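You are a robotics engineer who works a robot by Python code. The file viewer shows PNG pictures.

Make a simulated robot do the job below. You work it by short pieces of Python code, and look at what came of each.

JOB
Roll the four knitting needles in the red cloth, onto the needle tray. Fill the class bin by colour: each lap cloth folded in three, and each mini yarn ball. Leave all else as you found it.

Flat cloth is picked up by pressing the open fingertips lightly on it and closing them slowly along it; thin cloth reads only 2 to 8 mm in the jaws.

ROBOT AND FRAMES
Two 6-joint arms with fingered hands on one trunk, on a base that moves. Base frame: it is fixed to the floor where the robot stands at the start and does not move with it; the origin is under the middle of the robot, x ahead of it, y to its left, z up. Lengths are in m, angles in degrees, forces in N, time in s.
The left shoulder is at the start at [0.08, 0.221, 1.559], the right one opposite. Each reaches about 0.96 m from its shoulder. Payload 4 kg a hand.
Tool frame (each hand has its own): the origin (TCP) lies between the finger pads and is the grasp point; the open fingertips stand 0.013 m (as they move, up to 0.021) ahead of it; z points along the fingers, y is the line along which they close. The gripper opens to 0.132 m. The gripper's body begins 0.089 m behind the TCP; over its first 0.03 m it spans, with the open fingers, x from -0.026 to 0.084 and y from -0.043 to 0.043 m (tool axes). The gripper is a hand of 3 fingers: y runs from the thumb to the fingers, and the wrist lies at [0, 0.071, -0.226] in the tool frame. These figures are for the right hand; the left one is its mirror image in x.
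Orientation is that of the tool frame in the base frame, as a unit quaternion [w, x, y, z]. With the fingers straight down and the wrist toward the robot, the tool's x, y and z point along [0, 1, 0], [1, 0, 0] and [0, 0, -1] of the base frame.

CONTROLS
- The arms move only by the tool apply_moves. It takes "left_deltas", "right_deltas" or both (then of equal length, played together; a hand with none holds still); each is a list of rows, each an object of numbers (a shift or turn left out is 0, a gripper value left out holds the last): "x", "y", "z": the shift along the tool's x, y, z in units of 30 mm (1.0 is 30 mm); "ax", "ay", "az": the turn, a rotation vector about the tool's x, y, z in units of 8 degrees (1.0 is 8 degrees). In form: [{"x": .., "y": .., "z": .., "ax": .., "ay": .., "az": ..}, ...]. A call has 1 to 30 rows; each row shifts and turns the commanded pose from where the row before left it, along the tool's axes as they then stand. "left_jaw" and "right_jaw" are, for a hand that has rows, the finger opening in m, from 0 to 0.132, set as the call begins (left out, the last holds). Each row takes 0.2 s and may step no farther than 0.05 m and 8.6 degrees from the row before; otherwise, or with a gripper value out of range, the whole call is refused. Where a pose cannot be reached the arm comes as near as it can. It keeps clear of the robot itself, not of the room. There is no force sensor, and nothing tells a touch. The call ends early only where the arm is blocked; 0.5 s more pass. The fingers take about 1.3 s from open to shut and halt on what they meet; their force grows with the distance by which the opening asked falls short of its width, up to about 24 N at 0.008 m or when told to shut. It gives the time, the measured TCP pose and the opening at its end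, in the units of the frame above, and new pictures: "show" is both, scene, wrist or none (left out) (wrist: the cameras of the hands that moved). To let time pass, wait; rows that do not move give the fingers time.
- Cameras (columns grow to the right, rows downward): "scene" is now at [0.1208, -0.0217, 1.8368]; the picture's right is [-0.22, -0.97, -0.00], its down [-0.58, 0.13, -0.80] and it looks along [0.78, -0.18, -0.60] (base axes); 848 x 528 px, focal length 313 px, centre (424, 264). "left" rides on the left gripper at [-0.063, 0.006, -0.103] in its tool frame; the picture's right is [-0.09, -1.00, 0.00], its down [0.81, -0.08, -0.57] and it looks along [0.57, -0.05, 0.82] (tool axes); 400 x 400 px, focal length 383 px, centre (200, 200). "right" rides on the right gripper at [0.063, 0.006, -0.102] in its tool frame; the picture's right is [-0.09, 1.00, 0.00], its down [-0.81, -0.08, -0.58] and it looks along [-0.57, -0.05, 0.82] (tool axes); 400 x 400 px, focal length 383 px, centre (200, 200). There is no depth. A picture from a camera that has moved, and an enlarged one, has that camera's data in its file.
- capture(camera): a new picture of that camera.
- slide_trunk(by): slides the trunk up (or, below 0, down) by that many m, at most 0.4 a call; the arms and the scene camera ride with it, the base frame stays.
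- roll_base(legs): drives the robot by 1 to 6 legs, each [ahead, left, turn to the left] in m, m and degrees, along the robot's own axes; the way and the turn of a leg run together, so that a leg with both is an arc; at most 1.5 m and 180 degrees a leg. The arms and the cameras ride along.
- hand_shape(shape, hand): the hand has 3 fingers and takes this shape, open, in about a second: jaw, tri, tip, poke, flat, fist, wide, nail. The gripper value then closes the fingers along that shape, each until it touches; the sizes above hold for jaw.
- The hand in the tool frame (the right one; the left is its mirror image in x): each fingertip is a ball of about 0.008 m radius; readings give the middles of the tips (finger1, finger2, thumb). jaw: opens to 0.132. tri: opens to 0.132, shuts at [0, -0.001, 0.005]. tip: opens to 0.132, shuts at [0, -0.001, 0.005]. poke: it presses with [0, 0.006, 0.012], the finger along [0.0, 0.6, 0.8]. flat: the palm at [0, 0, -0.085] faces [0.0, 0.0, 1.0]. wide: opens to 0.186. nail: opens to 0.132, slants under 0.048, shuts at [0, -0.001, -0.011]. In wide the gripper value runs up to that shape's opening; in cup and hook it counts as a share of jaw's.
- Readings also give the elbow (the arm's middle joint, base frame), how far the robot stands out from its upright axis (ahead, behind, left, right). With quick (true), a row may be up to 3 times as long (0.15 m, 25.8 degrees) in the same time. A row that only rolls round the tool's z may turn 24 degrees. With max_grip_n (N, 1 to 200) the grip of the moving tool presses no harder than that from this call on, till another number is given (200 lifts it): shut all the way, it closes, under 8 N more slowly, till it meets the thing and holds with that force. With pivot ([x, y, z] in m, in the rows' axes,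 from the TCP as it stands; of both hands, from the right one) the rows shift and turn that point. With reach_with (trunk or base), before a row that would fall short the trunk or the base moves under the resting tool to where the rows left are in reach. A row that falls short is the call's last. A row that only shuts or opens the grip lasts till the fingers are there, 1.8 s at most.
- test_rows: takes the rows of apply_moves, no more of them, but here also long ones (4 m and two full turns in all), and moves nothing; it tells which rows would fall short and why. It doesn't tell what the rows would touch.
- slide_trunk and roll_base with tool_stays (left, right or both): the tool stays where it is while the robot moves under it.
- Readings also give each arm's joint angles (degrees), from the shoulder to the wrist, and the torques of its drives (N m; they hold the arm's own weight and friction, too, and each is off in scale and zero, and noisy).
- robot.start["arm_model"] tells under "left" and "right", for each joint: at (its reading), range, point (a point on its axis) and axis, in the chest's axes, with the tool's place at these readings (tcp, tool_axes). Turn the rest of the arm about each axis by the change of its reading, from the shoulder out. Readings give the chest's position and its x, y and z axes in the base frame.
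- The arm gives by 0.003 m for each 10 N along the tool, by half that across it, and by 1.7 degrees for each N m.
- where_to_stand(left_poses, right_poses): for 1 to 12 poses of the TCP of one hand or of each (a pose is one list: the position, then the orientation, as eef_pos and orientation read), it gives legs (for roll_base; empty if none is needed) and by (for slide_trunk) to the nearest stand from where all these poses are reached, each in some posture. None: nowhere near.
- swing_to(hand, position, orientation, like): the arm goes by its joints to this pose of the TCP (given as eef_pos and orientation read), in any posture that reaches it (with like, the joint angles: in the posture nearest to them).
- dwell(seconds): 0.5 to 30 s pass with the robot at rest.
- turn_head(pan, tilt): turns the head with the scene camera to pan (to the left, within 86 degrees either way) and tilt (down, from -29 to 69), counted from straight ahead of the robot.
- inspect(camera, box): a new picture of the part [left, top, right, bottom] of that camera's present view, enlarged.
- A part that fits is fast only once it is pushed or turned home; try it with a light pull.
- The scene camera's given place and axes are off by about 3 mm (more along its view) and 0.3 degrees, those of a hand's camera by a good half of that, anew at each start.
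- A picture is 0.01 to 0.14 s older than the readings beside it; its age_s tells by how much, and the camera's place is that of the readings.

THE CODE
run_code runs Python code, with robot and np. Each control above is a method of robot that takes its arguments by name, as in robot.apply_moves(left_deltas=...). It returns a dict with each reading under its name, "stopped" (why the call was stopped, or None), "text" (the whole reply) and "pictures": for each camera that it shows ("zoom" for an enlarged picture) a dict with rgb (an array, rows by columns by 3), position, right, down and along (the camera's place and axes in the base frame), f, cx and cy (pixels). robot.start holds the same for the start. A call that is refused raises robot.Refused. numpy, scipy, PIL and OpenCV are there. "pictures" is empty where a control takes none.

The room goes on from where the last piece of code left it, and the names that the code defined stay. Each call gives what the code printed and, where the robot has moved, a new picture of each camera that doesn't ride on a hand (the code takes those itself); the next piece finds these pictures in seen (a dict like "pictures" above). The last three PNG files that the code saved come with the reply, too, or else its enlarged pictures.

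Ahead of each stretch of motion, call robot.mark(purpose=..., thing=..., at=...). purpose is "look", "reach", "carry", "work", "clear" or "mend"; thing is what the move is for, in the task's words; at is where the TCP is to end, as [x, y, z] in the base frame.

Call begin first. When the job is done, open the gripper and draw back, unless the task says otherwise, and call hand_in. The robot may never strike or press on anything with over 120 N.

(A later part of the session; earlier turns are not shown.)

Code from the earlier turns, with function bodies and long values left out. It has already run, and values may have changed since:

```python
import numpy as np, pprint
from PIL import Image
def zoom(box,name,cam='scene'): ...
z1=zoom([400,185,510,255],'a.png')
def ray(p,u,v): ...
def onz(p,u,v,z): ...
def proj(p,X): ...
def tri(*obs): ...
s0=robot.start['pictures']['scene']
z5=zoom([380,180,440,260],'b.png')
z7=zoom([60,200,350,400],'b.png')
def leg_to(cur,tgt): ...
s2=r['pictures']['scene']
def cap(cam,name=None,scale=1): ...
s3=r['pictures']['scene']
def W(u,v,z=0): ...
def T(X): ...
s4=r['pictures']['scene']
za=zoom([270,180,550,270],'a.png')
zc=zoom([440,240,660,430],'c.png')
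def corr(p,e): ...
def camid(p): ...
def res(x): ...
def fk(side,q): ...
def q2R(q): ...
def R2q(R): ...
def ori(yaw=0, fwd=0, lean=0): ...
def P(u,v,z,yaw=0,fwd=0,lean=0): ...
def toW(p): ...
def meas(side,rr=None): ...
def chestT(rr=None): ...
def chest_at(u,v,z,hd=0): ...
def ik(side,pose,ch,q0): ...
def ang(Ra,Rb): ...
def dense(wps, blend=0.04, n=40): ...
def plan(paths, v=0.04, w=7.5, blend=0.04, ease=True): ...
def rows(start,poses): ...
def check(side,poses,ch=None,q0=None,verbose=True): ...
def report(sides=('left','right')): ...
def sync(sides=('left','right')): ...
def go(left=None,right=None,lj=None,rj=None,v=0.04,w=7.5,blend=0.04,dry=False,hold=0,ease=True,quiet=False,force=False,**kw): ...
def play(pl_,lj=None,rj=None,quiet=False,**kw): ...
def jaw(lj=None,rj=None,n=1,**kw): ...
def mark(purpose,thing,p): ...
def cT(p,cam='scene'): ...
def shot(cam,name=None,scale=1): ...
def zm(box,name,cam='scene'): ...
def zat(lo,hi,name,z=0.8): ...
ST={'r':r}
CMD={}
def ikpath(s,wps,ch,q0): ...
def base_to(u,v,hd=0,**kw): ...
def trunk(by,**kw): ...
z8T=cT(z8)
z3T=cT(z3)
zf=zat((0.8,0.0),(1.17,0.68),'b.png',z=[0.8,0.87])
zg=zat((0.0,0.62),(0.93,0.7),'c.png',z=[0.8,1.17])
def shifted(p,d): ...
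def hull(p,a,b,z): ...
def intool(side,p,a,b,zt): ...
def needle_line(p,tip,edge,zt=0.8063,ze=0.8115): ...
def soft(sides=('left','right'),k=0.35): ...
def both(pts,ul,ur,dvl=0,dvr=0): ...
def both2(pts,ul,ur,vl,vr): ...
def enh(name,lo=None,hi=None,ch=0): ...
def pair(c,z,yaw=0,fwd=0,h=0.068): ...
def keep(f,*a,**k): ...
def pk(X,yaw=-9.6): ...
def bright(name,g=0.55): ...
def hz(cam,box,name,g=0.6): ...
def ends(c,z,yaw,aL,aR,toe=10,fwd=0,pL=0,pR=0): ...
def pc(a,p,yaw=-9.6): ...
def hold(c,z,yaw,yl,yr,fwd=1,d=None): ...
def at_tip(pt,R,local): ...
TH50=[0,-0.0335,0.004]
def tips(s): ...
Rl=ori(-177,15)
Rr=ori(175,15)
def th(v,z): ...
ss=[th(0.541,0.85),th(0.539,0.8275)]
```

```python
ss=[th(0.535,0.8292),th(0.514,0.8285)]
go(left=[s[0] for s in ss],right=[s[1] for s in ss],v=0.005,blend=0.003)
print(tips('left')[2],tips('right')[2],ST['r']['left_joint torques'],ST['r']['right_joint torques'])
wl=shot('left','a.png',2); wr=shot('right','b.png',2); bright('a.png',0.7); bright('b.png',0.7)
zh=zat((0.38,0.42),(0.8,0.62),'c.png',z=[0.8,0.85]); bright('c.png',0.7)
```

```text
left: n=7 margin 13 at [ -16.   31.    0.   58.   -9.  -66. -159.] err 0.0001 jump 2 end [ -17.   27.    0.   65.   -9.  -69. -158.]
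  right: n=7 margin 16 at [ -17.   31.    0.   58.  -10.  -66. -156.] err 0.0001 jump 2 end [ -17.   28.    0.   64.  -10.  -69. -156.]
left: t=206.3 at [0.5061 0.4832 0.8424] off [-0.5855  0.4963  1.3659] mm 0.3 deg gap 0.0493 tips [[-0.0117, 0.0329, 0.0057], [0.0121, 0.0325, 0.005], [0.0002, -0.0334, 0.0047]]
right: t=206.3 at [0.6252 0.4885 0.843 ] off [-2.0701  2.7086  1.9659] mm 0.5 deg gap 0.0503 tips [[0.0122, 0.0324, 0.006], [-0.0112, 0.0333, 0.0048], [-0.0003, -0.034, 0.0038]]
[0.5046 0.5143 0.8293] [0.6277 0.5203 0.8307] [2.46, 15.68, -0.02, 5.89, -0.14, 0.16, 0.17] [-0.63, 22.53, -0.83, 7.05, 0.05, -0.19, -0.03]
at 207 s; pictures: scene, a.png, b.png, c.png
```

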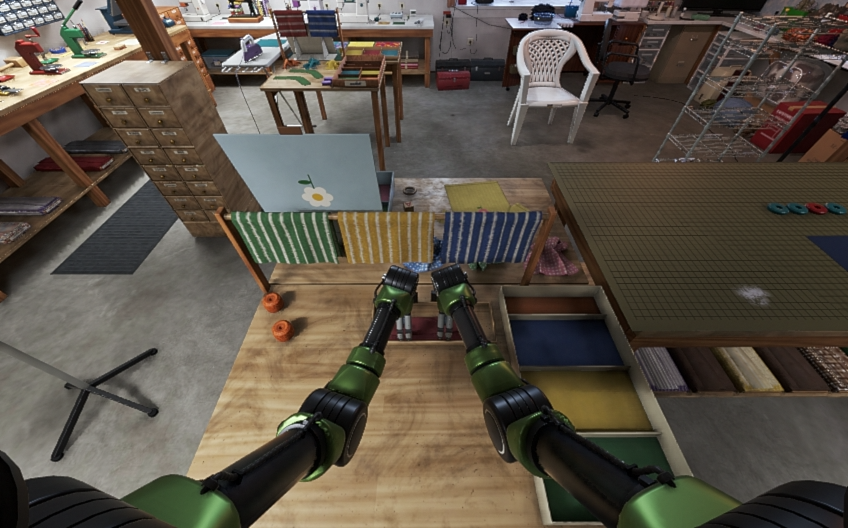

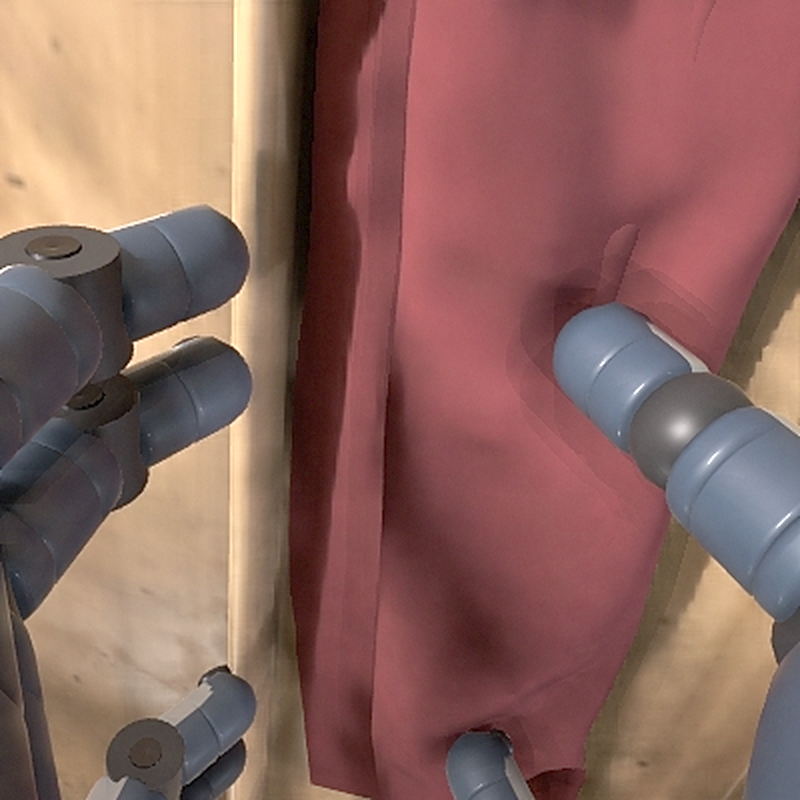

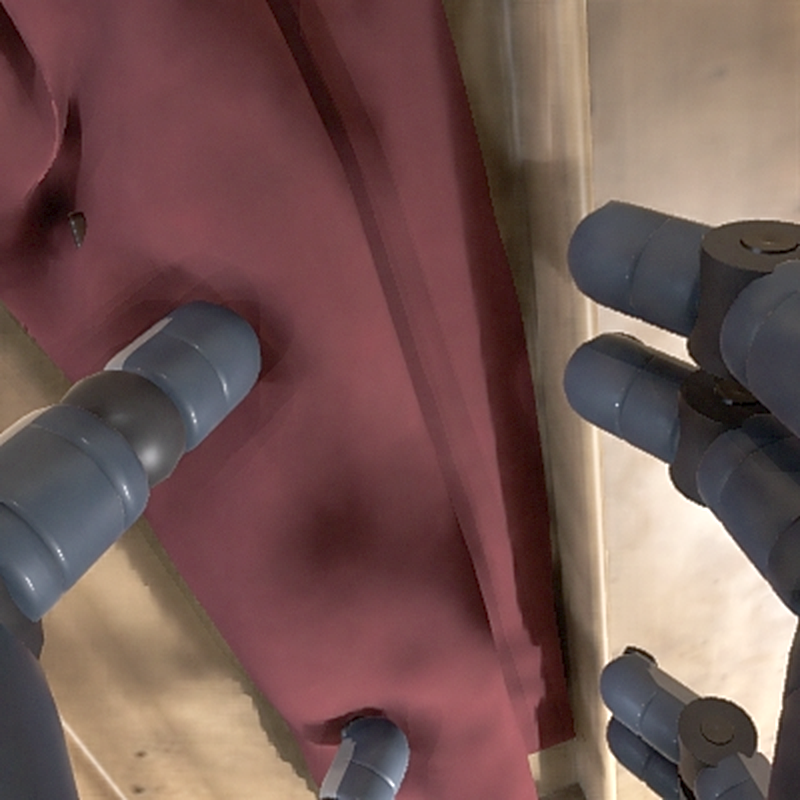

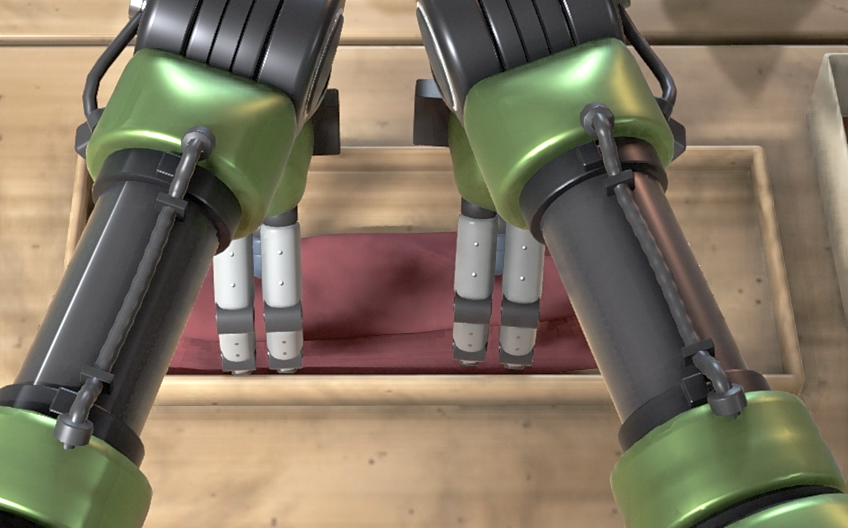

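```python
ss=[th(0.489,0.8285)]
ss=[(ss[0][0],(ss[0][1][0]+[0,-0.004,-0.001],ss[0][1][1]))]
go(left=[s[0] for s in ss],right=[s[1] for s in ss],v=0.005)
print(tips('left')[2],tips('right')[2],ST['r']['left_joint torques'],ST['r']['right_joint torques'])
wl=shot('left','a.png',2); wr=shot('right','b.png',2); bright('a.png',0.7); bright('b.png',0.7)
zh=zat((0.38,0.42),(0.8,0.62),'c.png',z=[0.8,0.85]); bright('c.png',0.7)
```

```text
left: n=7 margin 14 at [ -17.   27.    0.   66.   -9.  -69. -158.] err 0.0001 jump 1 end [ -18.   23.    0.   72.   -9.  -71. -158.]
  right: n=7 margin 16 at [ -17.   27.    0.   65.  -10.  -69. -156.] err 0.0001 jump 1 end [ -18.   23.    0.   72.  -10.  -71. -156.]
left: t=209.1 at [0.5054 0.4593 0.8422] off [-1.2552  1.5747  1.1659] mm 0.4 deg gap 0.0488 tips [[-0.0117, 0.0329, 0.0057], [0.0121, 0.0325, 0.005], [0.0002, -0.0334, 0.0047]]
right: t=209.1 at [0.6261 0.4585 0.8417] off [-1.1279  1.7206  1.6659] mm 0.6 deg gap 0.0503 tips [[0.0122, 0.0324, 0.006], [-0.0112, 0.0333, 0.0048], [-0.0003, -0.034, 0.0038]]
[0.504  0.4904 0.8292] [0.6286 0.4904 0.8295] [2.88, 14.21, 0.29, 5.3, -0.12, 0.15, 0.09] [-0.85, 19.61, -0.55, 6.91, 0.13, -0.26, -0.06]
at 209 s; pictures: scene, a.png, b.png, c.png
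```

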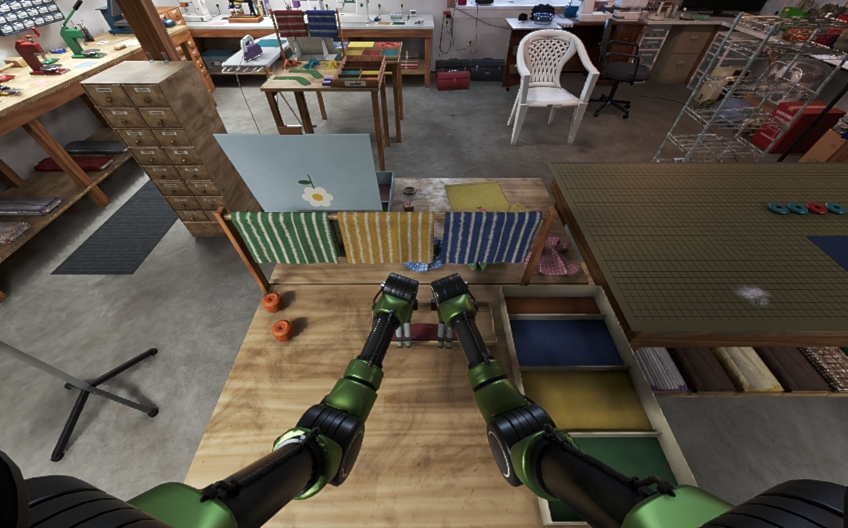

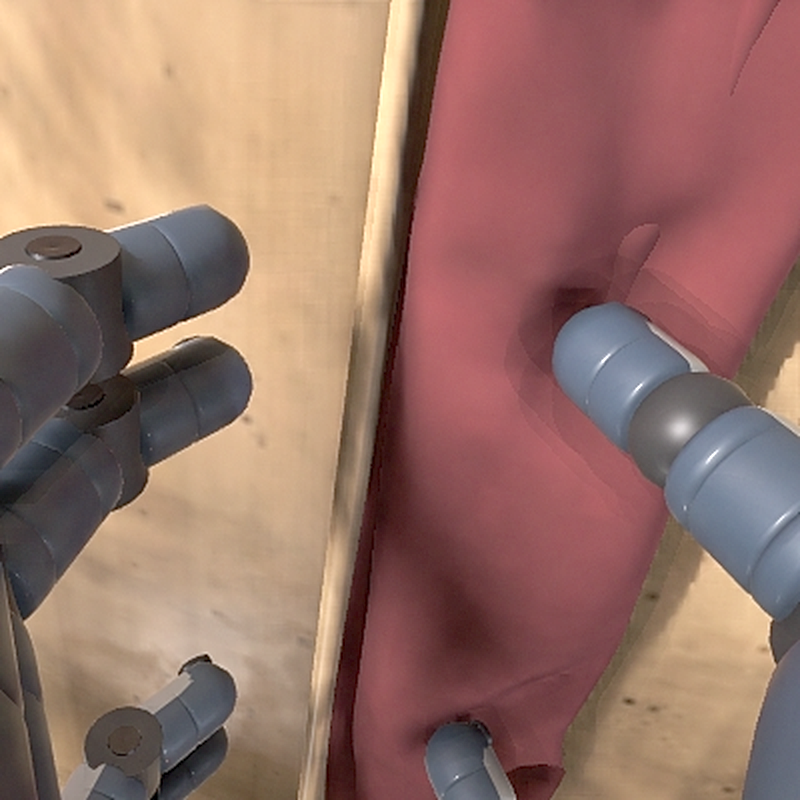

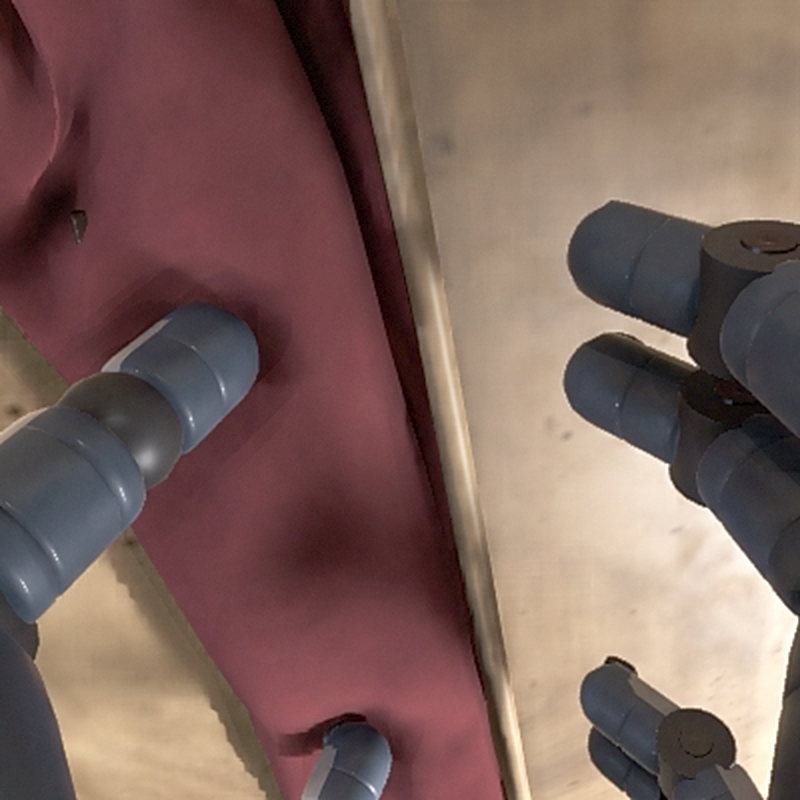

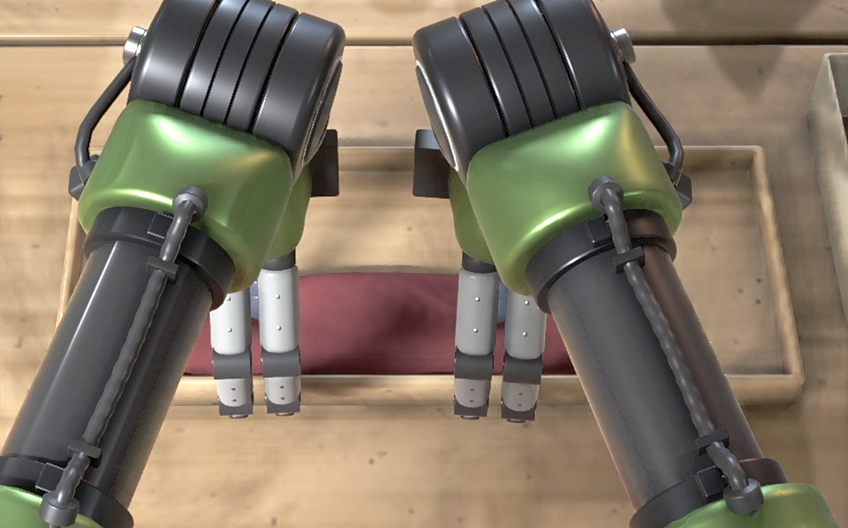

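```python
mark('clear','red cloth roll',P(0.74,0.45,0.92))
go(left=[(CMD['left'][0]+[0,0.001,0.022],CMD['left'][1]),P(0.41,0.45,0.91,-172,0)],right=[(CMD['right'][0]+[0,0.001,0.022],CMD['right'][1]),P(0.74,0.45,0.91,168,0)],v=[0.01,0.03],blend=0.012)
wl=shot('left','a.png',2); wr=shot('right','b.png',2); bright('a.png',0.7); bright('b.png',0.7)
zh=zat((0.38,0.42),(0.8,0.62),'c.png',z=[0.8,0.85]); bright('c.png',0.7)
```

```text
left: n=8 margin 9 at [  -9.   10.    0.  100.  -12.  -71. -163.] err 0.0002 jump 6 end [  -9.   10.    0.  100.  -12.  -71. -163.]
  right: n=8 margin 12 at [  -9.   10.    0.  100.  -14.  -72. -160.] err 0.0002 jump 7 end [  -9.   10.    0.  100.  -14.  -72. -160.]
left: t=211.3 at [0.4093 0.4501 0.9104] off [-0.6733  0.118   0.4   ] mm 0.2 deg gap 0.0503 tips [[-0.0117, 0.0329, 0.0057], [0.0121, 0.0325, 0.005], [0.0001, -0.0339, 0.0037]]
right: t=211.3 at [0.739  0.4514 0.9113] off [-1.004   1.4286  1.3   ] mm 0.5 deg gap 0.0506 tips [[0.0122, 0.0324, 0.006], [-0.0112, 0.0333, 0.0048], [-0.0003, -0.034, 0.0038]]
at 211 s; pictures: scene, a.png, b.png, c.png
```

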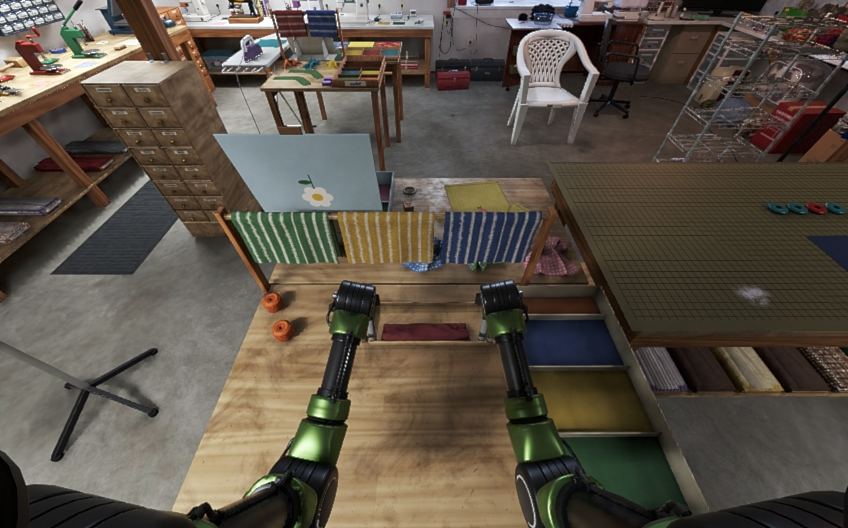

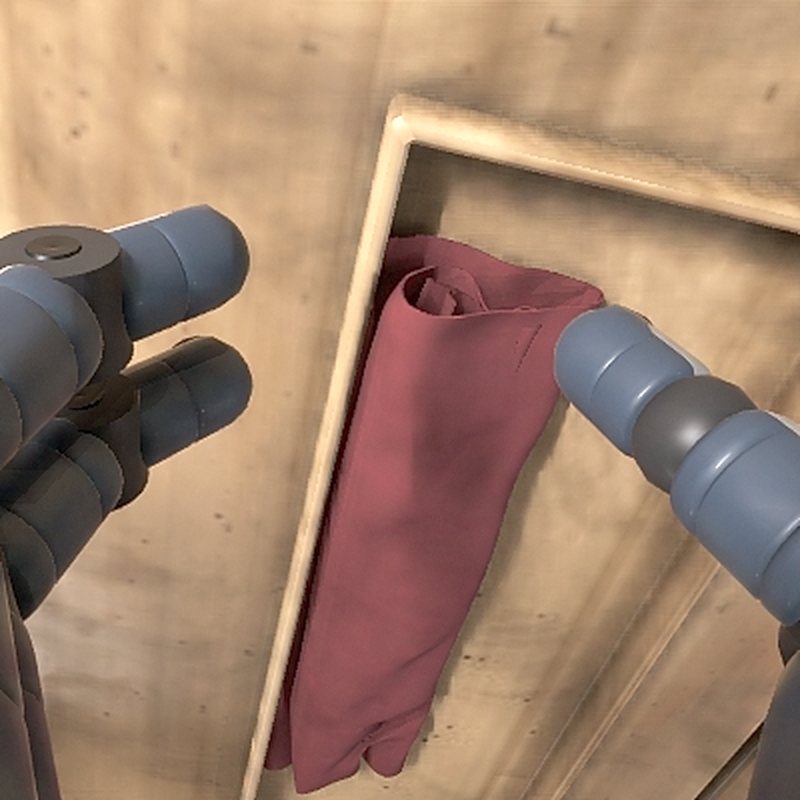

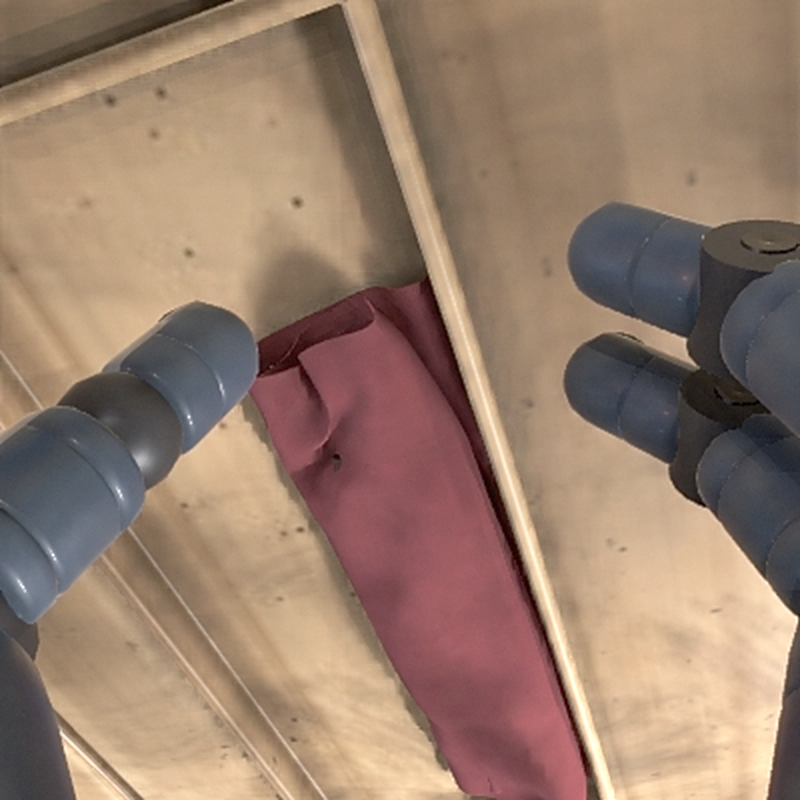

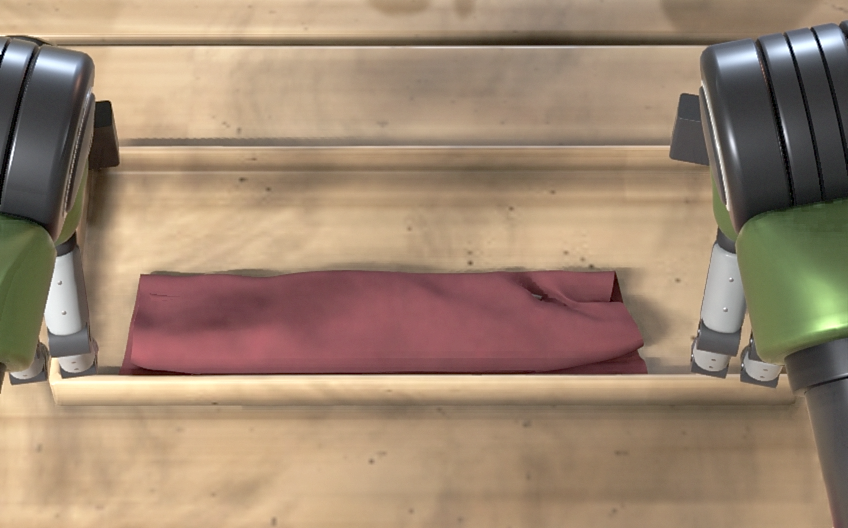

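```python
zi=zat((0.0,0.62),(0.48,0.7),'a.png',z=[0.88,1.17])
zj=zat((0.45,0.62),(0.93,0.7),'b.png',z=[0.88,1.17])
z9b=zm([190,170,570,300],'c.png')
```

```text
at 211 s; pictures: a.png, b.png, c.png
```

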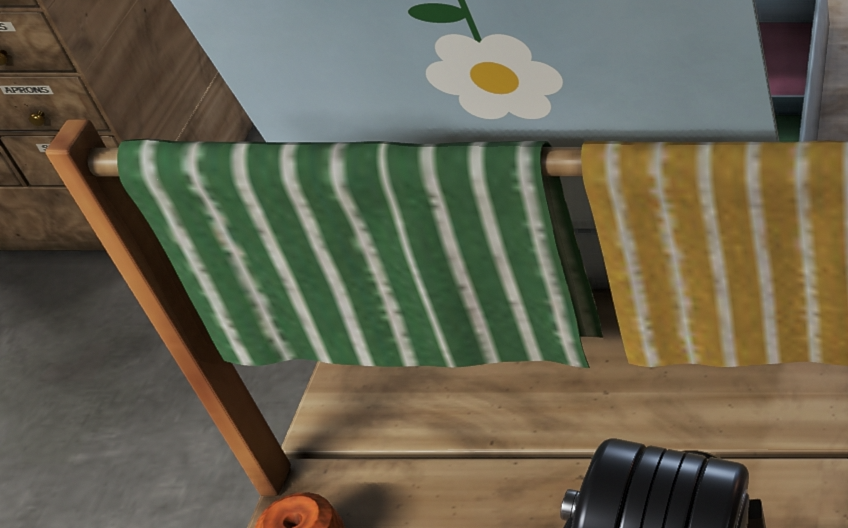

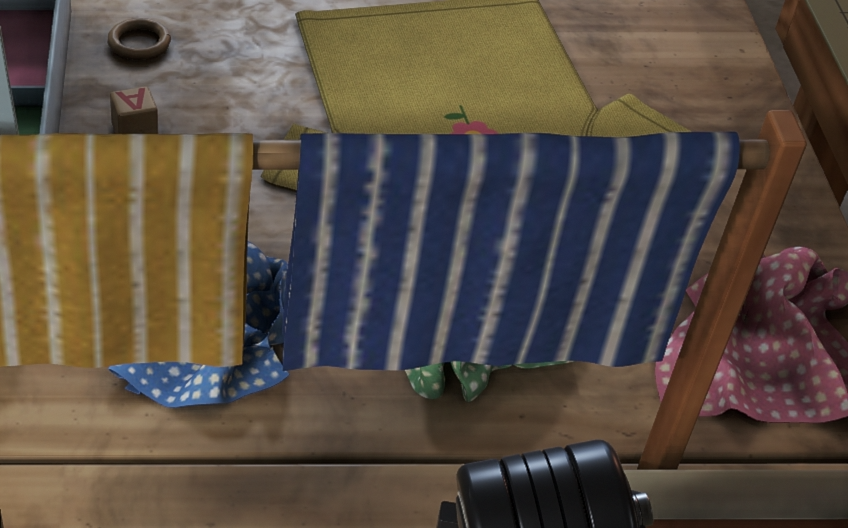

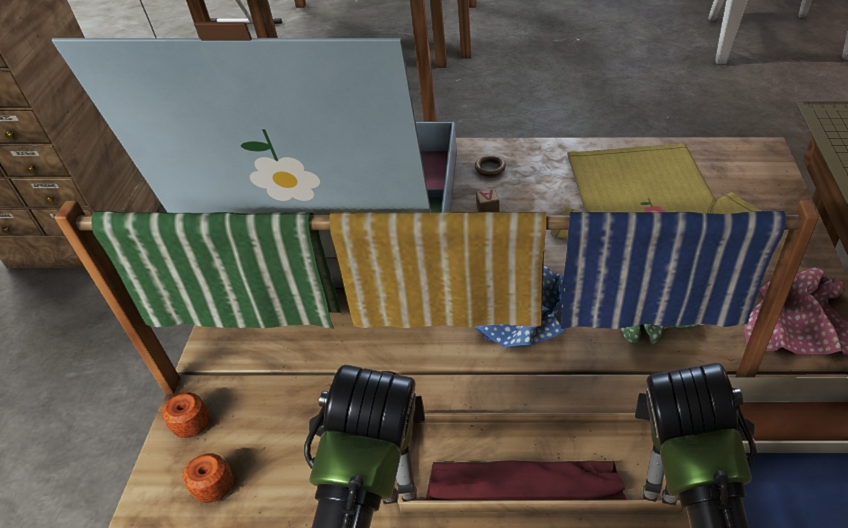

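```python
zaT=cT(za); z7T=cT(z7); z5T=cT(z5); z1T=cT(z1); zcT=cT(zc)
D=dict(gFR=[(zi,590,367),(zaT,304,307),(zg,308,301)], gBR=[(zi,602,336),(zg,315,285)], gBL=[(z3T,114,243),(z7T,450,395)],
 gFL=[(zi,225,361),(zaT,107,307),(zg,113,299)], yFL=[(zi,630,365),(zaT,325,305),(zg,330,299)], yFR=[(zj,242,365),(zaT,525,303),(zg,533,299)],
 bFL=[(zj,283,370),(zaT,545,305),(zg,552,301)], bFR=[(zj,662,361),(zaT,742,298),(zg,751,297)],
 railgy=[(zi,565,162),(zaT,303,191),(zg,301,187),(z8T,163,381),(z5T,542,412)], railyb=[(zj,275,155),(zaT,545,189),(zg,551,187),(z8T,42,235),(z5T,401,212)],
 postL=[(zi,76,134),(z3T,168,52),(zaT,43,178)],postR=[(zj,784,127),(z5T,293,47),(zaT,798,168)])
for k,v in D.items(): print(k,*tri(*v))
def onv(p,a,b,v):
    o,d=ray(p,a,b); return o+d*(v-o[1])/d[1]
print('top edges',[onv(*a,0.663)[[0,2]] for a in ((zi,119,150),(zi,545,150),(zi,583,150),(zj,252,145),(zj,302,145),(zj,740,145))])
print('rail dia',onv(zi,565,148,0.665),onv(zi,565,176,0.665))
print('bin top',[onz(zf,*p,0.863) for p in ((206,28),(418,28),(630,487),(304,486))])
print('bin floor',[onz(zf,*p,0.804) for p in ((217,52),(406,52),(226,99),(425,99),(247,202),(470,201),(273,333),(524,332))])
Dv=dict(d1R=[(zf,534,322),(z8T,264,93),(z1T,364,178)],d2R=[(zf,475,191),(z8T,180,133),(z1T,194,207)],d3R=[(zf,427,87),(z8T,86,177)],farL=[(zf,206,28),(zcT,277,46)],farR=[(zf,418,28),(z8T,18,185),(zcT,493,43)])
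for k,v in Dv.items(): print(k,*tri(*v))
```

```text
gFR [0.2987 0.646  0.9554] [0.0014, 0.0011, 0.0008]
gBR [0.2986 0.688  0.9427] [0.0001, 0.0001]
gBL [0.0224 0.6837 0.978 ] [0.001, 0.001]
gFL [0.0419 0.6437 0.9612] [0.0017, 0.0016, 0.0033]
yFL [0.3266 0.6495 0.9551] [0.002, 0.0016, 0.0005]
yFR [0.5907 0.6418 0.9648] [0.001, 0.0004, 0.0011]
bFL [0.6173 0.6415 0.961 ] [0.0009, 0.0003, 0.0012]
bFR [0.8764 0.6453 0.9667] [0.0006, 0.0017, 0.0023]
railgy [0.3193 0.6597 1.1349] [0.0035, 0.0017, 0.0029, 0.0016, 0.0078]
railyb [0.6091 0.6628 1.1347] [0.0043, 0.003, 0.0031, 0.0031, 0.0072]
postL [0.0146 0.6616 1.1518] [0.0017, 0.0013, 0.0016]
postR [0.9097 0.6672 1.152 ] [0.0023, 0.0006, 0.0028]
top edges [array([0.0361, 1.1373]), array([0.3047, 1.1383]), array([0.3286, 1.1383]), array([0.5925, 1.1377]), array([0.6226, 1.1378]), array([0.8864, 1.1388])]
rail dia [0.3169 0.665  1.1383] [0.3121 0.665  1.1156]
bin top [array([0.8184, 0.6315, 0.863 ]), array([1.1526, 0.6339, 0.863 ]), array([1.1533, 0.028 , 0.863 ]), array([0.8232, 0.0268, 0.863 ])]
bin floor [array([0.8467, 0.63  , 0.804 ]), array([1.1557, 0.6322, 0.804 ]), array([0.8453, 0.5378, 0.804 ]), array([1.1536, 0.54  , 0.804 ]), array([0.8444, 0.3662, 0.804 ]), array([1.1549, 0.3698, 0.804 ]), array([0.8427, 0.193 , 0.804 ]), array([1.1516, 0.1962, 0.804 ])]
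d1R [1.1543 0.201  0.8278] [0.001, 0.0008, 0.0007]
d2R [1.1527 0.373  0.8274] [0.0003, 0.0012, 0.0014]
d3R [1.1489 0.5455 0.8274] [0.0005, 0.0005]
farL [0.8164 0.6214 0.8747] [0.0017, 0.0017]
farR [1.1554 0.6375 0.8601] [0.0009, 0.0017, 0.0008]
at 211 s; pictures: none, as the robot has not moved
```

```python
s4T=cT(s4); s3T=cT(s3); s0T=cT(s0); s2T=cT(s2); sN=shot('scene')
print('legs',onz(s4T,333,466,0),onz(s4T,326,461,0),onz(s4T,338,460,0),'R',onz(s4T,548,462,0),onz(s4T,541,455,0),onz(s4T,556,456,0),'start',onz(s0T,534,403,0))
print('base front',[onz(s4T,424,507,z)[1]+0.3937 for z in (0.2,0.3,0.4)])
print('lid',tri((z9b,53,40),(zaT,30,8)),tri((z9b,401,40),(zaT,385,3),(z5T,291,141)))
print('cut table',tri((zf,484,122),(zcT,562,132)),tri((sN,632,333),(s4T,598,289)),tri((sN,549,163),(s4T,534,159)))
im=Image.fromarray(s4['rgb']).crop((270,390,620,528)).resize((1400,552),Image.LANCZOS); im.save('a.png')
zk=zm([540,270,700,400],'b.png')
```

```text
legs [0.0554 0.0344 0.    ] [0.0166 0.0562 0.    ] [0.0758 0.0597 0.    ] R [1.1242 0.0358 0.    ] [1.0973 0.0665 0.    ] [1.1718 0.0611 0.    ] start [0.0464 0.0584 0.    ]
base front [np.float64(0.2450917664641508), np.float64(0.2372348126314781), np.float64(0.22937785879880543)]
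lid (array([0.0112, 0.7881, 1.2994]), [0.0002, 0.0002]) (array([0.4205, 0.7916, 1.3001]), [0.0009, 0.0009, 0.0])
cut table (array([1.1936, 0.4671, 0.8546]), [0.0022, 0.0022]) (array([1.1972, 0.473 , 0.8374]), [0.0017, 0.0017]) (array([1.0265, 1.0465, 1.0754]), [0.0021, 0.0021])
at 211 s; pictures: a.png, b.png
```

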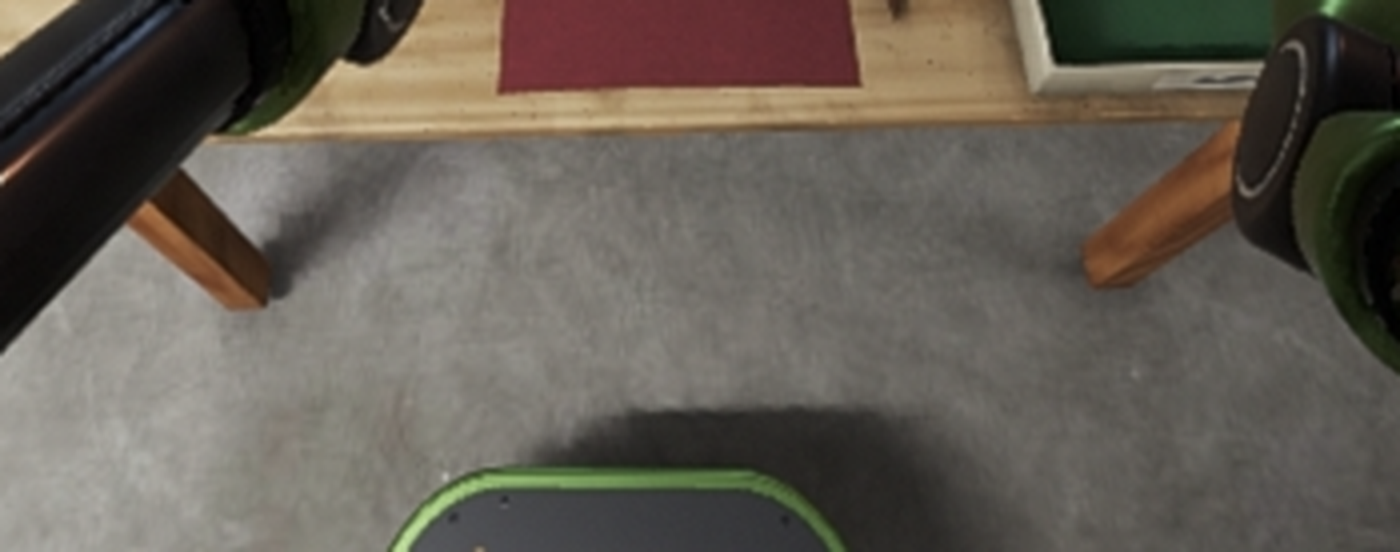

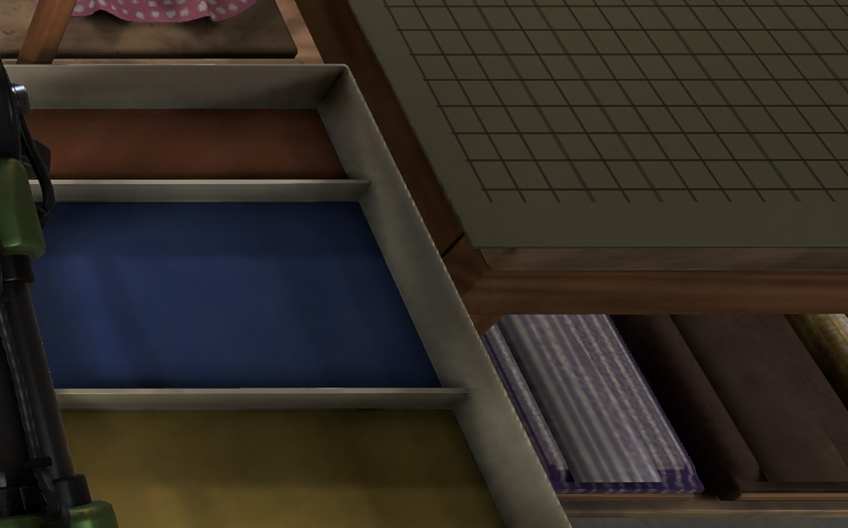

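```python
report()
print('cut corner',tri((zk,478,247),(zcT,562,132),(z8T,112,137)))
RV,RZ=0.664,1.127
def two(uc,v,z,fwd,h=0.078,toe=0):
    return P(uc-h,v,z,-180+toe,fwd),P(uc+h,v,z,180-toe,fwd)
def ev(name,base,seq,q0=None):
    ch=chest_at(*base); print(name,base)
    out={}
    for i,s in enumerate(('left','right')):
        q=np.array(ST['r'][s+'_joint angles'],float) if q0 is None else q0[s]
        q=ik(s,seq[0][i],ch,q)[0]
        pl_=plan({s:[x[i] for x in seq]})[s]
        out[s]=check(s,pl_,ch,q)[0]
    return out
for tilt in (-20,-30,-40):
  for bv,bz in ((-0.14,1.45),(-0.23,1.42)):
    seq=[two(0.46,0.56,1.16,tilt),two(0.46,0.66,1.17,tilt),two(0.46,0.655,1.125,tilt),two(0.46,0.66,1.16,tilt),two(0.46,0.55,1.22,tilt),two(0.46,0.40,1.16,-15)]
    ev(f'rail tilt {tilt}',(0.46,bv,bz),seq)
for base in ((0.988,-0.23,1.42),(0.988,-0.23,1.36),(0.80,-0.14,1.40)):
  for nm,vc in (('green',0.113),('yellow',0.285),('blue',0.458)):
    seq=[two(0.988,vc+0.08,1.12,-15),two(0.988,vc+0.07,1.05,-15),two(0.988,vc-0.07,0.92,-5),two(0.988,vc+0.04,0.826,0),two(0.988,vc+0.07,0.838,-15)]
    ev(nm,base,seq)
```

```text
left: t=211.3 at [0.4093 0.4501 0.9104] off [-0.6733  0.118   0.4   ] mm 0.2 deg gap 0.0503 tips [[-0.0117, 0.0329, 0.0057], [0.0121, 0.0325, 0.005], [0.0001, -0.0339, 0.0037]]
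right: t=211.3 at [0.739  0.4514 0.9113] off [-1.004   1.4286  1.3   ] mm 0.5 deg gap 0.0506 tips [[0.0122, 0.0324, 0.006], [-0.0112, 0.0333, 0.0048], [-0.0003, -0.034, 0.0038]]
cut corner (array([1.1965, 0.4719, 0.8485]), [0.0026, 0.0035, 0.0019])
rail tilt -20 (0.46, -0.14, 1.45)
  left: n=12 margin 3 at [ -18.   31.    0.  111.  -16.  -85. -169.] err 0.0000 jump 10 end [ -23.   16.    0.  130.  -19.  -93. -167.]
  right: n=12 margin 3 at [ -18.   31.    0.  111.  -15.  -85. -169.] err 0.0000 jump 10 end [ -23.   15.    0.  130.  -19.  -93. -167.]
rail tilt -20 (0.46, -0.23, 1.42)
  left: n=12 margin 3 at [ -16.   40.    0.   99.  -14.  -82. -169.] err 0.0001 jump 15 end [ -19.   28.    0.  115.  -15.  -90. -169.]
  right: n=12 margin 2 at [ -16.   39.    0.   99.  -13.  -82. -170.] err 0.0001 jump 15 end [ -18.   28.    0.  115.  -15.  -90. -169.]
rail tilt -30 (0.46, -0.14, 1.45)
  left: n=12 margin 4 at [ -19.   26.    0.  115.  -18.  -76. -168.] err 0.0000 jump 9 end [ -23.   16.    0.  130.  -19.  -93. -167.]
  right: n=12 margin 4 at [ -19.   26.    0.  116.  -18.  -76. -168.] err 0.0000 jump 9 end [ -23.   15.    0.  130.  -19.  -93. -167.]
rail tilt -30 (0.46, -0.23, 1.42)
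  left: n=12 margin 3 at [ -18.   33.    0.  108.  -15.  -82. -169.] err 0.0000 jump 12 end [ -19.   28.    0.  115.  -15.  -90. -169.]
  right: n=12 margin 3 at [ -17.   33.    0.  108.  -15.  -82. -169.] err 0.0000 jump 12 end [ -18.   28.    0.  115.  -15.  -90. -169.]
rail tilt -40 (0.46, -0.14, 1.45)
  left: n=12 margin 5 at [ -22.   18.    0.  126.  -20.  -82. -167.] err 0.0000 jump 9 end [ -23.   16.    0.  130.  -19.  -93. -167.]
  right: n=12 margin 5 at [ -22.   18.    0.  126.  -19.  -82. -167.] err 0.0000 jump 9 end [ -23.   15.    0.  130.  -19.  -93. -167.]
rail tilt -40 (0.46, -0.23, 1.42)
  left: n=12 margin 3 at [ -19.   28.    0.  115.  -15.  -90. -169.] err 0.0000 jump 11 end [ -19.   28.    0.  115.  -15.  -90. -169.]
  right: n=12 margin 3 at [ -18.   28.    0.  115.  -15.  -90. -169.] err 0.0000 jump 11 end [ -18.   28.    0.  115.  -15.  -90. -169.]
green (0.988, -0.23, 1.42)
  left: n=13 margin 1 at [ -34.   -2.    0.  146.  -27.  -94. -161.] err 0.0000 jump 7 end [ -35.  -20.    0.  113.  -37.  -51. -132.]
  right: n=13 margin 1 at [ -34.   -2.    0.  146.  -27.  -94. -161.] err 0.0000 jump 7 end [ -35.  -20.    0.  114.  -37.  -50. -132.]
yellow (0.988, -0.23, 1.42)
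  left: n=13 margin 6 at [ -21.   18.    0.  119.  -17.  -84. -166.] err 0.0000 jump 9 end [ -21.    3.    0.   91.  -25.  -44. -149.]
  right: n=13 margin 6 at [ -20.   18.    0.  120.  -16.  -84. -166.] err 0.0000 jump 9 end [ -21.    3.    0.   91.  -24.  -44. -150.]
blue (0.988, -0.23, 1.42)
  left: n=13 margin 5 at [ -15.   39.    0.   83.  -13.  -68. -167.] err 0.0001 jump 16 end [ -15.   33.    0.   48.  -25.  -29. -149.]
  right: n=13 margin 5 at [ -14.   39.    0.   83.  -12.  -68. -167.] err 0.0001 jump 16 end [ -14.   33.    0.   48.  -24.  -29. -150.]
green (0.988, -0.23, 1.36)
  left: n=13 margin -2 at [ -34.    9.    0.  149.  -29. -107. -168.] err 0.0000 jump 8 end [ -35.  -20.    0.  123.  -33.  -59. -139.]
  right: n=13 margin -3 at [ -33.    9.    0.  150.  -28. -107. -168.] err 0.0000 jump 8 end [ -35.  -20.    0.  123.  -33.  -59. -140.]
yellow (0.988, -0.23, 1.36)
  left: n=13 margin 3 at [ -21.   25.    0.  122.  -17.  -93. -169.] err 0.0000 jump 8 end [ -21.    4.    0.  100.  -21.  -53. -154.]
  right: n=13 margin 3 at [ -20.   25.    0.  122.  -16.  -93. -169.] err 0.0000 jump 9 end [ -21.    4.    0.  101.  -21.  -53. -155.]
blue (0.988, -0.23, 1.36)
  left: n=13 margin 4 at [ -15.   44.    0.   85.  -12.  -75. -168.] err 0.0000 jump 13 end [ -15.   31.    0.   62.  -19.  -40. -157.]
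  right: n=13 margin 3 at [ -14.   43.    0.   85.  -12.  -75. -169.] err 0.0000 jump 13 end [ -14.   31.    0.   62.  -18.  -40. -157.]
green (0.8, -0.14, 1.4)
  left: n=13 margin 7 at [ -70.   14.    0.  131.  -54. -108. -145.] err 0.0000 jump 7 end [ -71.   -5.    0.  103.  -52.  -80. -108.]
  right: n=13 margin -74 at [  60.  -56.    0.  149.   40.  -72. -246.] err 0.0002 jump 19 end [  22.  -41.    0.  128.   30.  -38. -217.]
yellow (0.8, -0.14, 1.4)
  left: n=13 margin 22 at [ -48.   24.    0.  114.  -38.  -93. -150.] err 0.0000 jump 8 end [ -49.    9.    0.   88.  -44.  -62. -122.]
  right: n=13 margin -21 at [   9.  -14.    0.  112.   11.  -44. -193.] err 0.0000 jump 9 end [   9.  -14.    0.  112.   11.  -44. -193.]
blue (0.8, -0.14, 1.4)
  left: n=13 margin 21 at [ -35.   40.    0.   84.  -29.  -77. -151.] err 0.0001 jump 13 end [ -36.   32.    0.   54.  -43.  -45. -124.]
  right: n=13 margin -17 at [   6.   13.    0.   83.    7.  -41. -189.] err 0.0000 jump 10 end [   6.   13.    0.   83.    7.  -41. -189.]
at 211 s; pictures: none, as the robot has not moved
```

```python
import inspect as _i
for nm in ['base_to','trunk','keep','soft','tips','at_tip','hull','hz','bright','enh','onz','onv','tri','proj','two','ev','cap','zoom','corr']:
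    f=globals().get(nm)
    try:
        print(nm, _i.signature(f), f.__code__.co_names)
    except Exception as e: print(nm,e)
print({k:(v if k not in('text','pictures') else '...') for k,v in ST['r'].items()})
s=shot('scene','a.png',2)
```

```text
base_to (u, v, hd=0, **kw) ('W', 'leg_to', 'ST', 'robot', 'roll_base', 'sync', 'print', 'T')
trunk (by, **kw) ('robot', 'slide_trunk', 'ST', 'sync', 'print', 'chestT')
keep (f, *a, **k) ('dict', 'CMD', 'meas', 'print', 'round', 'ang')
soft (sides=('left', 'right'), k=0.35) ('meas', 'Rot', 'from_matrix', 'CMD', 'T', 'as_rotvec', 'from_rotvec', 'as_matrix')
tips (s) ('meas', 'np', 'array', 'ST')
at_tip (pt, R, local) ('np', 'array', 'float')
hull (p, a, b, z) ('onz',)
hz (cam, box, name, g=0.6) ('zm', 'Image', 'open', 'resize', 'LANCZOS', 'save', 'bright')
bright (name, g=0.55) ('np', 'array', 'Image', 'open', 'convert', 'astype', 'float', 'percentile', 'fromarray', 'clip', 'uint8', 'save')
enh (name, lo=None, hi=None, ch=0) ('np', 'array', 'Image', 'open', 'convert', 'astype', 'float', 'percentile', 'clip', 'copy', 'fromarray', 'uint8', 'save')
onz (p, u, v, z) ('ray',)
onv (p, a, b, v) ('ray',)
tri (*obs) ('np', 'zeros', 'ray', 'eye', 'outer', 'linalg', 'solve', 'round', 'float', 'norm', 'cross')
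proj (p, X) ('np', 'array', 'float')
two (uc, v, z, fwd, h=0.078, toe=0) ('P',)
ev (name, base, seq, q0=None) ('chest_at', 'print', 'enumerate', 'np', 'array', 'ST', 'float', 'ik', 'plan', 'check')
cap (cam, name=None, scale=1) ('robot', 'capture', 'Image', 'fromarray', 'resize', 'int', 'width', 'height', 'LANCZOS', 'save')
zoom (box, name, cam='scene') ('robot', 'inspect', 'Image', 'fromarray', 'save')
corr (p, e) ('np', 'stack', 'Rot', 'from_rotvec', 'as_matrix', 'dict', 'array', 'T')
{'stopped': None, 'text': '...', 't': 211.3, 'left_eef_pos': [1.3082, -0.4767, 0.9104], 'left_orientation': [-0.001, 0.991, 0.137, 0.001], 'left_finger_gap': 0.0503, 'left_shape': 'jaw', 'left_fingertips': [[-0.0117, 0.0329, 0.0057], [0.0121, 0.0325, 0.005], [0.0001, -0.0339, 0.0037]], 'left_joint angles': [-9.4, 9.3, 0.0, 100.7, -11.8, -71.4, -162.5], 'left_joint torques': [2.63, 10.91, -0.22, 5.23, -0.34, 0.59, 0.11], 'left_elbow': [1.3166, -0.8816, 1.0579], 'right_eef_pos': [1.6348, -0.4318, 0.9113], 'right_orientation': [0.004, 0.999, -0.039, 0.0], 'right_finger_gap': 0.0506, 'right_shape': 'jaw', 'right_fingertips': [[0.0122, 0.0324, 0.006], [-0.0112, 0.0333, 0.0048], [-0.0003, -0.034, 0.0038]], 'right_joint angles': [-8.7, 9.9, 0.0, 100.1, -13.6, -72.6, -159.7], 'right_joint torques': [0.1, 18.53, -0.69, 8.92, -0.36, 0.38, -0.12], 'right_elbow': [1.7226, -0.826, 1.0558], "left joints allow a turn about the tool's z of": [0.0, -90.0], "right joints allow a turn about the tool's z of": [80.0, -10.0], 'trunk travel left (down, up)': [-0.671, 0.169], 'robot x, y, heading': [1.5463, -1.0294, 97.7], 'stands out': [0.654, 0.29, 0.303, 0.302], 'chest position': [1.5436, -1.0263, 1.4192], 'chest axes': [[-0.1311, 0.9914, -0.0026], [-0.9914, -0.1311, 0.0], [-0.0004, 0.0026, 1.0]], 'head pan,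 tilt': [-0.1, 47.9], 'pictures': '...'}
at 211 s; pictures: a.png
```

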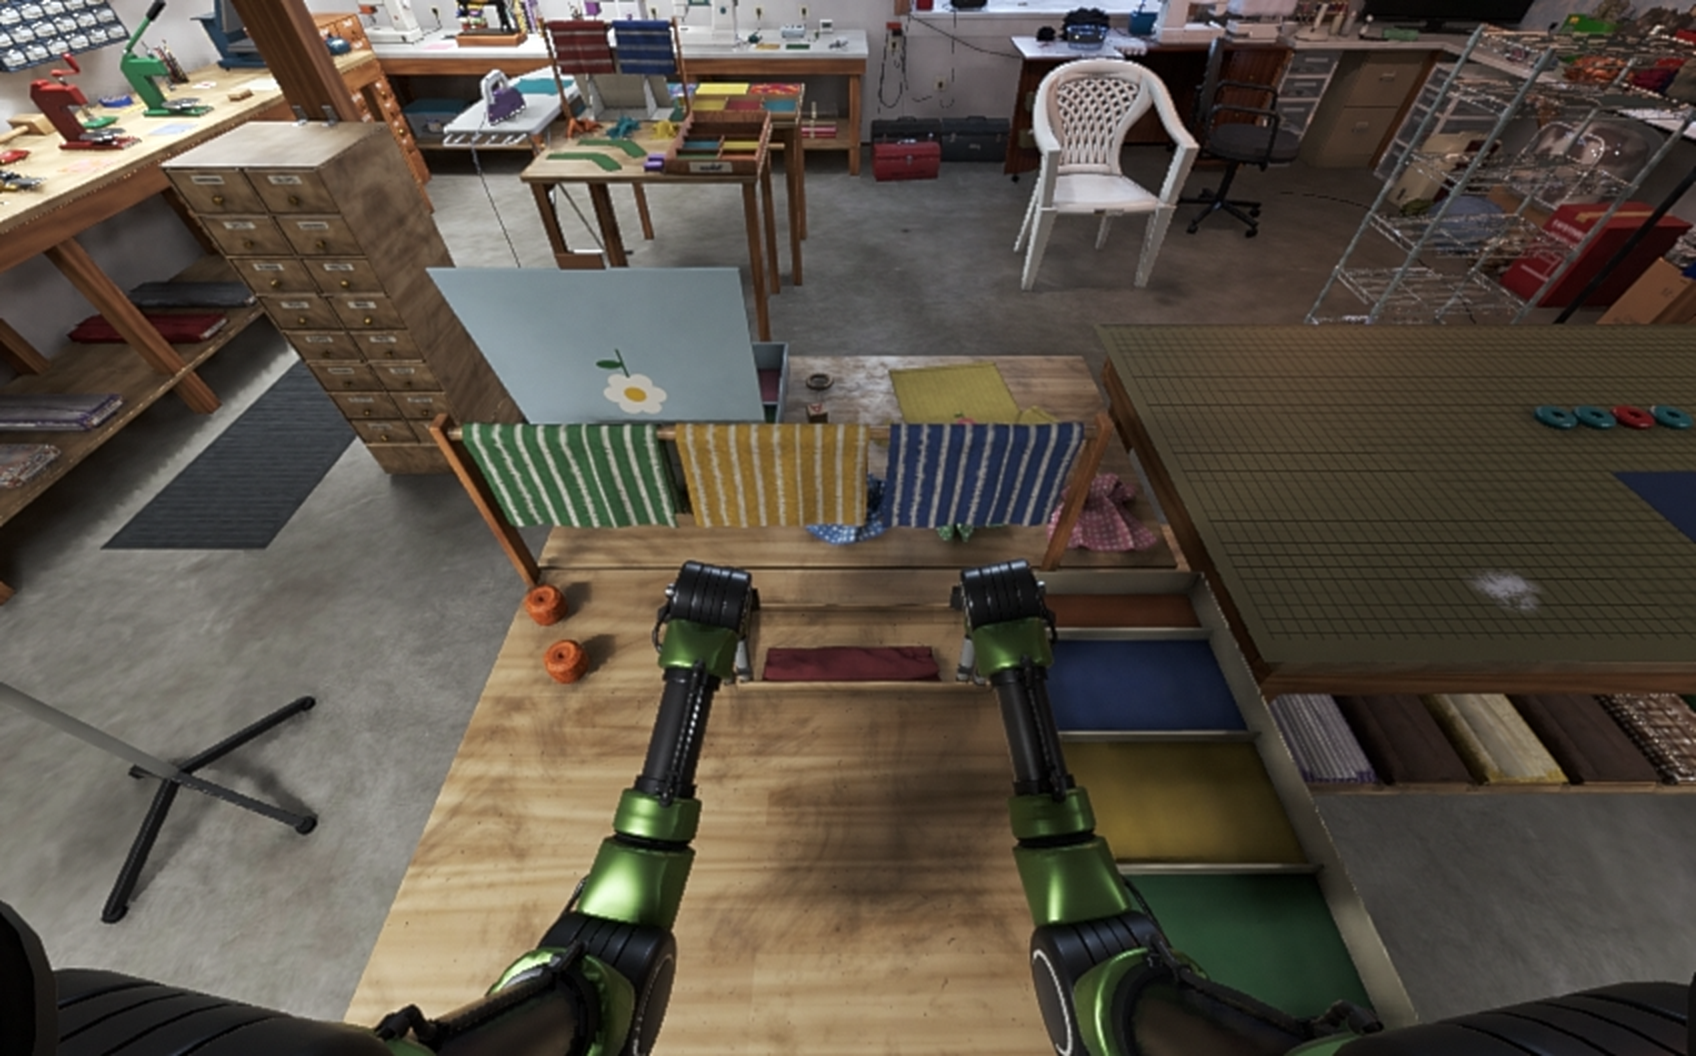

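```python
pl=shot('left','a.png',2); pr=shot('right','b.png',2); bright('a.png'); bright('b.png')
z=zat((0.30,0.62),(0.62,0.70),'c.png',z=[0.93,1.16])
print(tips('left'))
```

```text
[[0.4024 0.4159 0.9046]
 [0.4259 0.4197 0.9054]
 [0.4046 0.4837 0.9068]]
at 211 s; pictures: a.png, b.png, c.png
```

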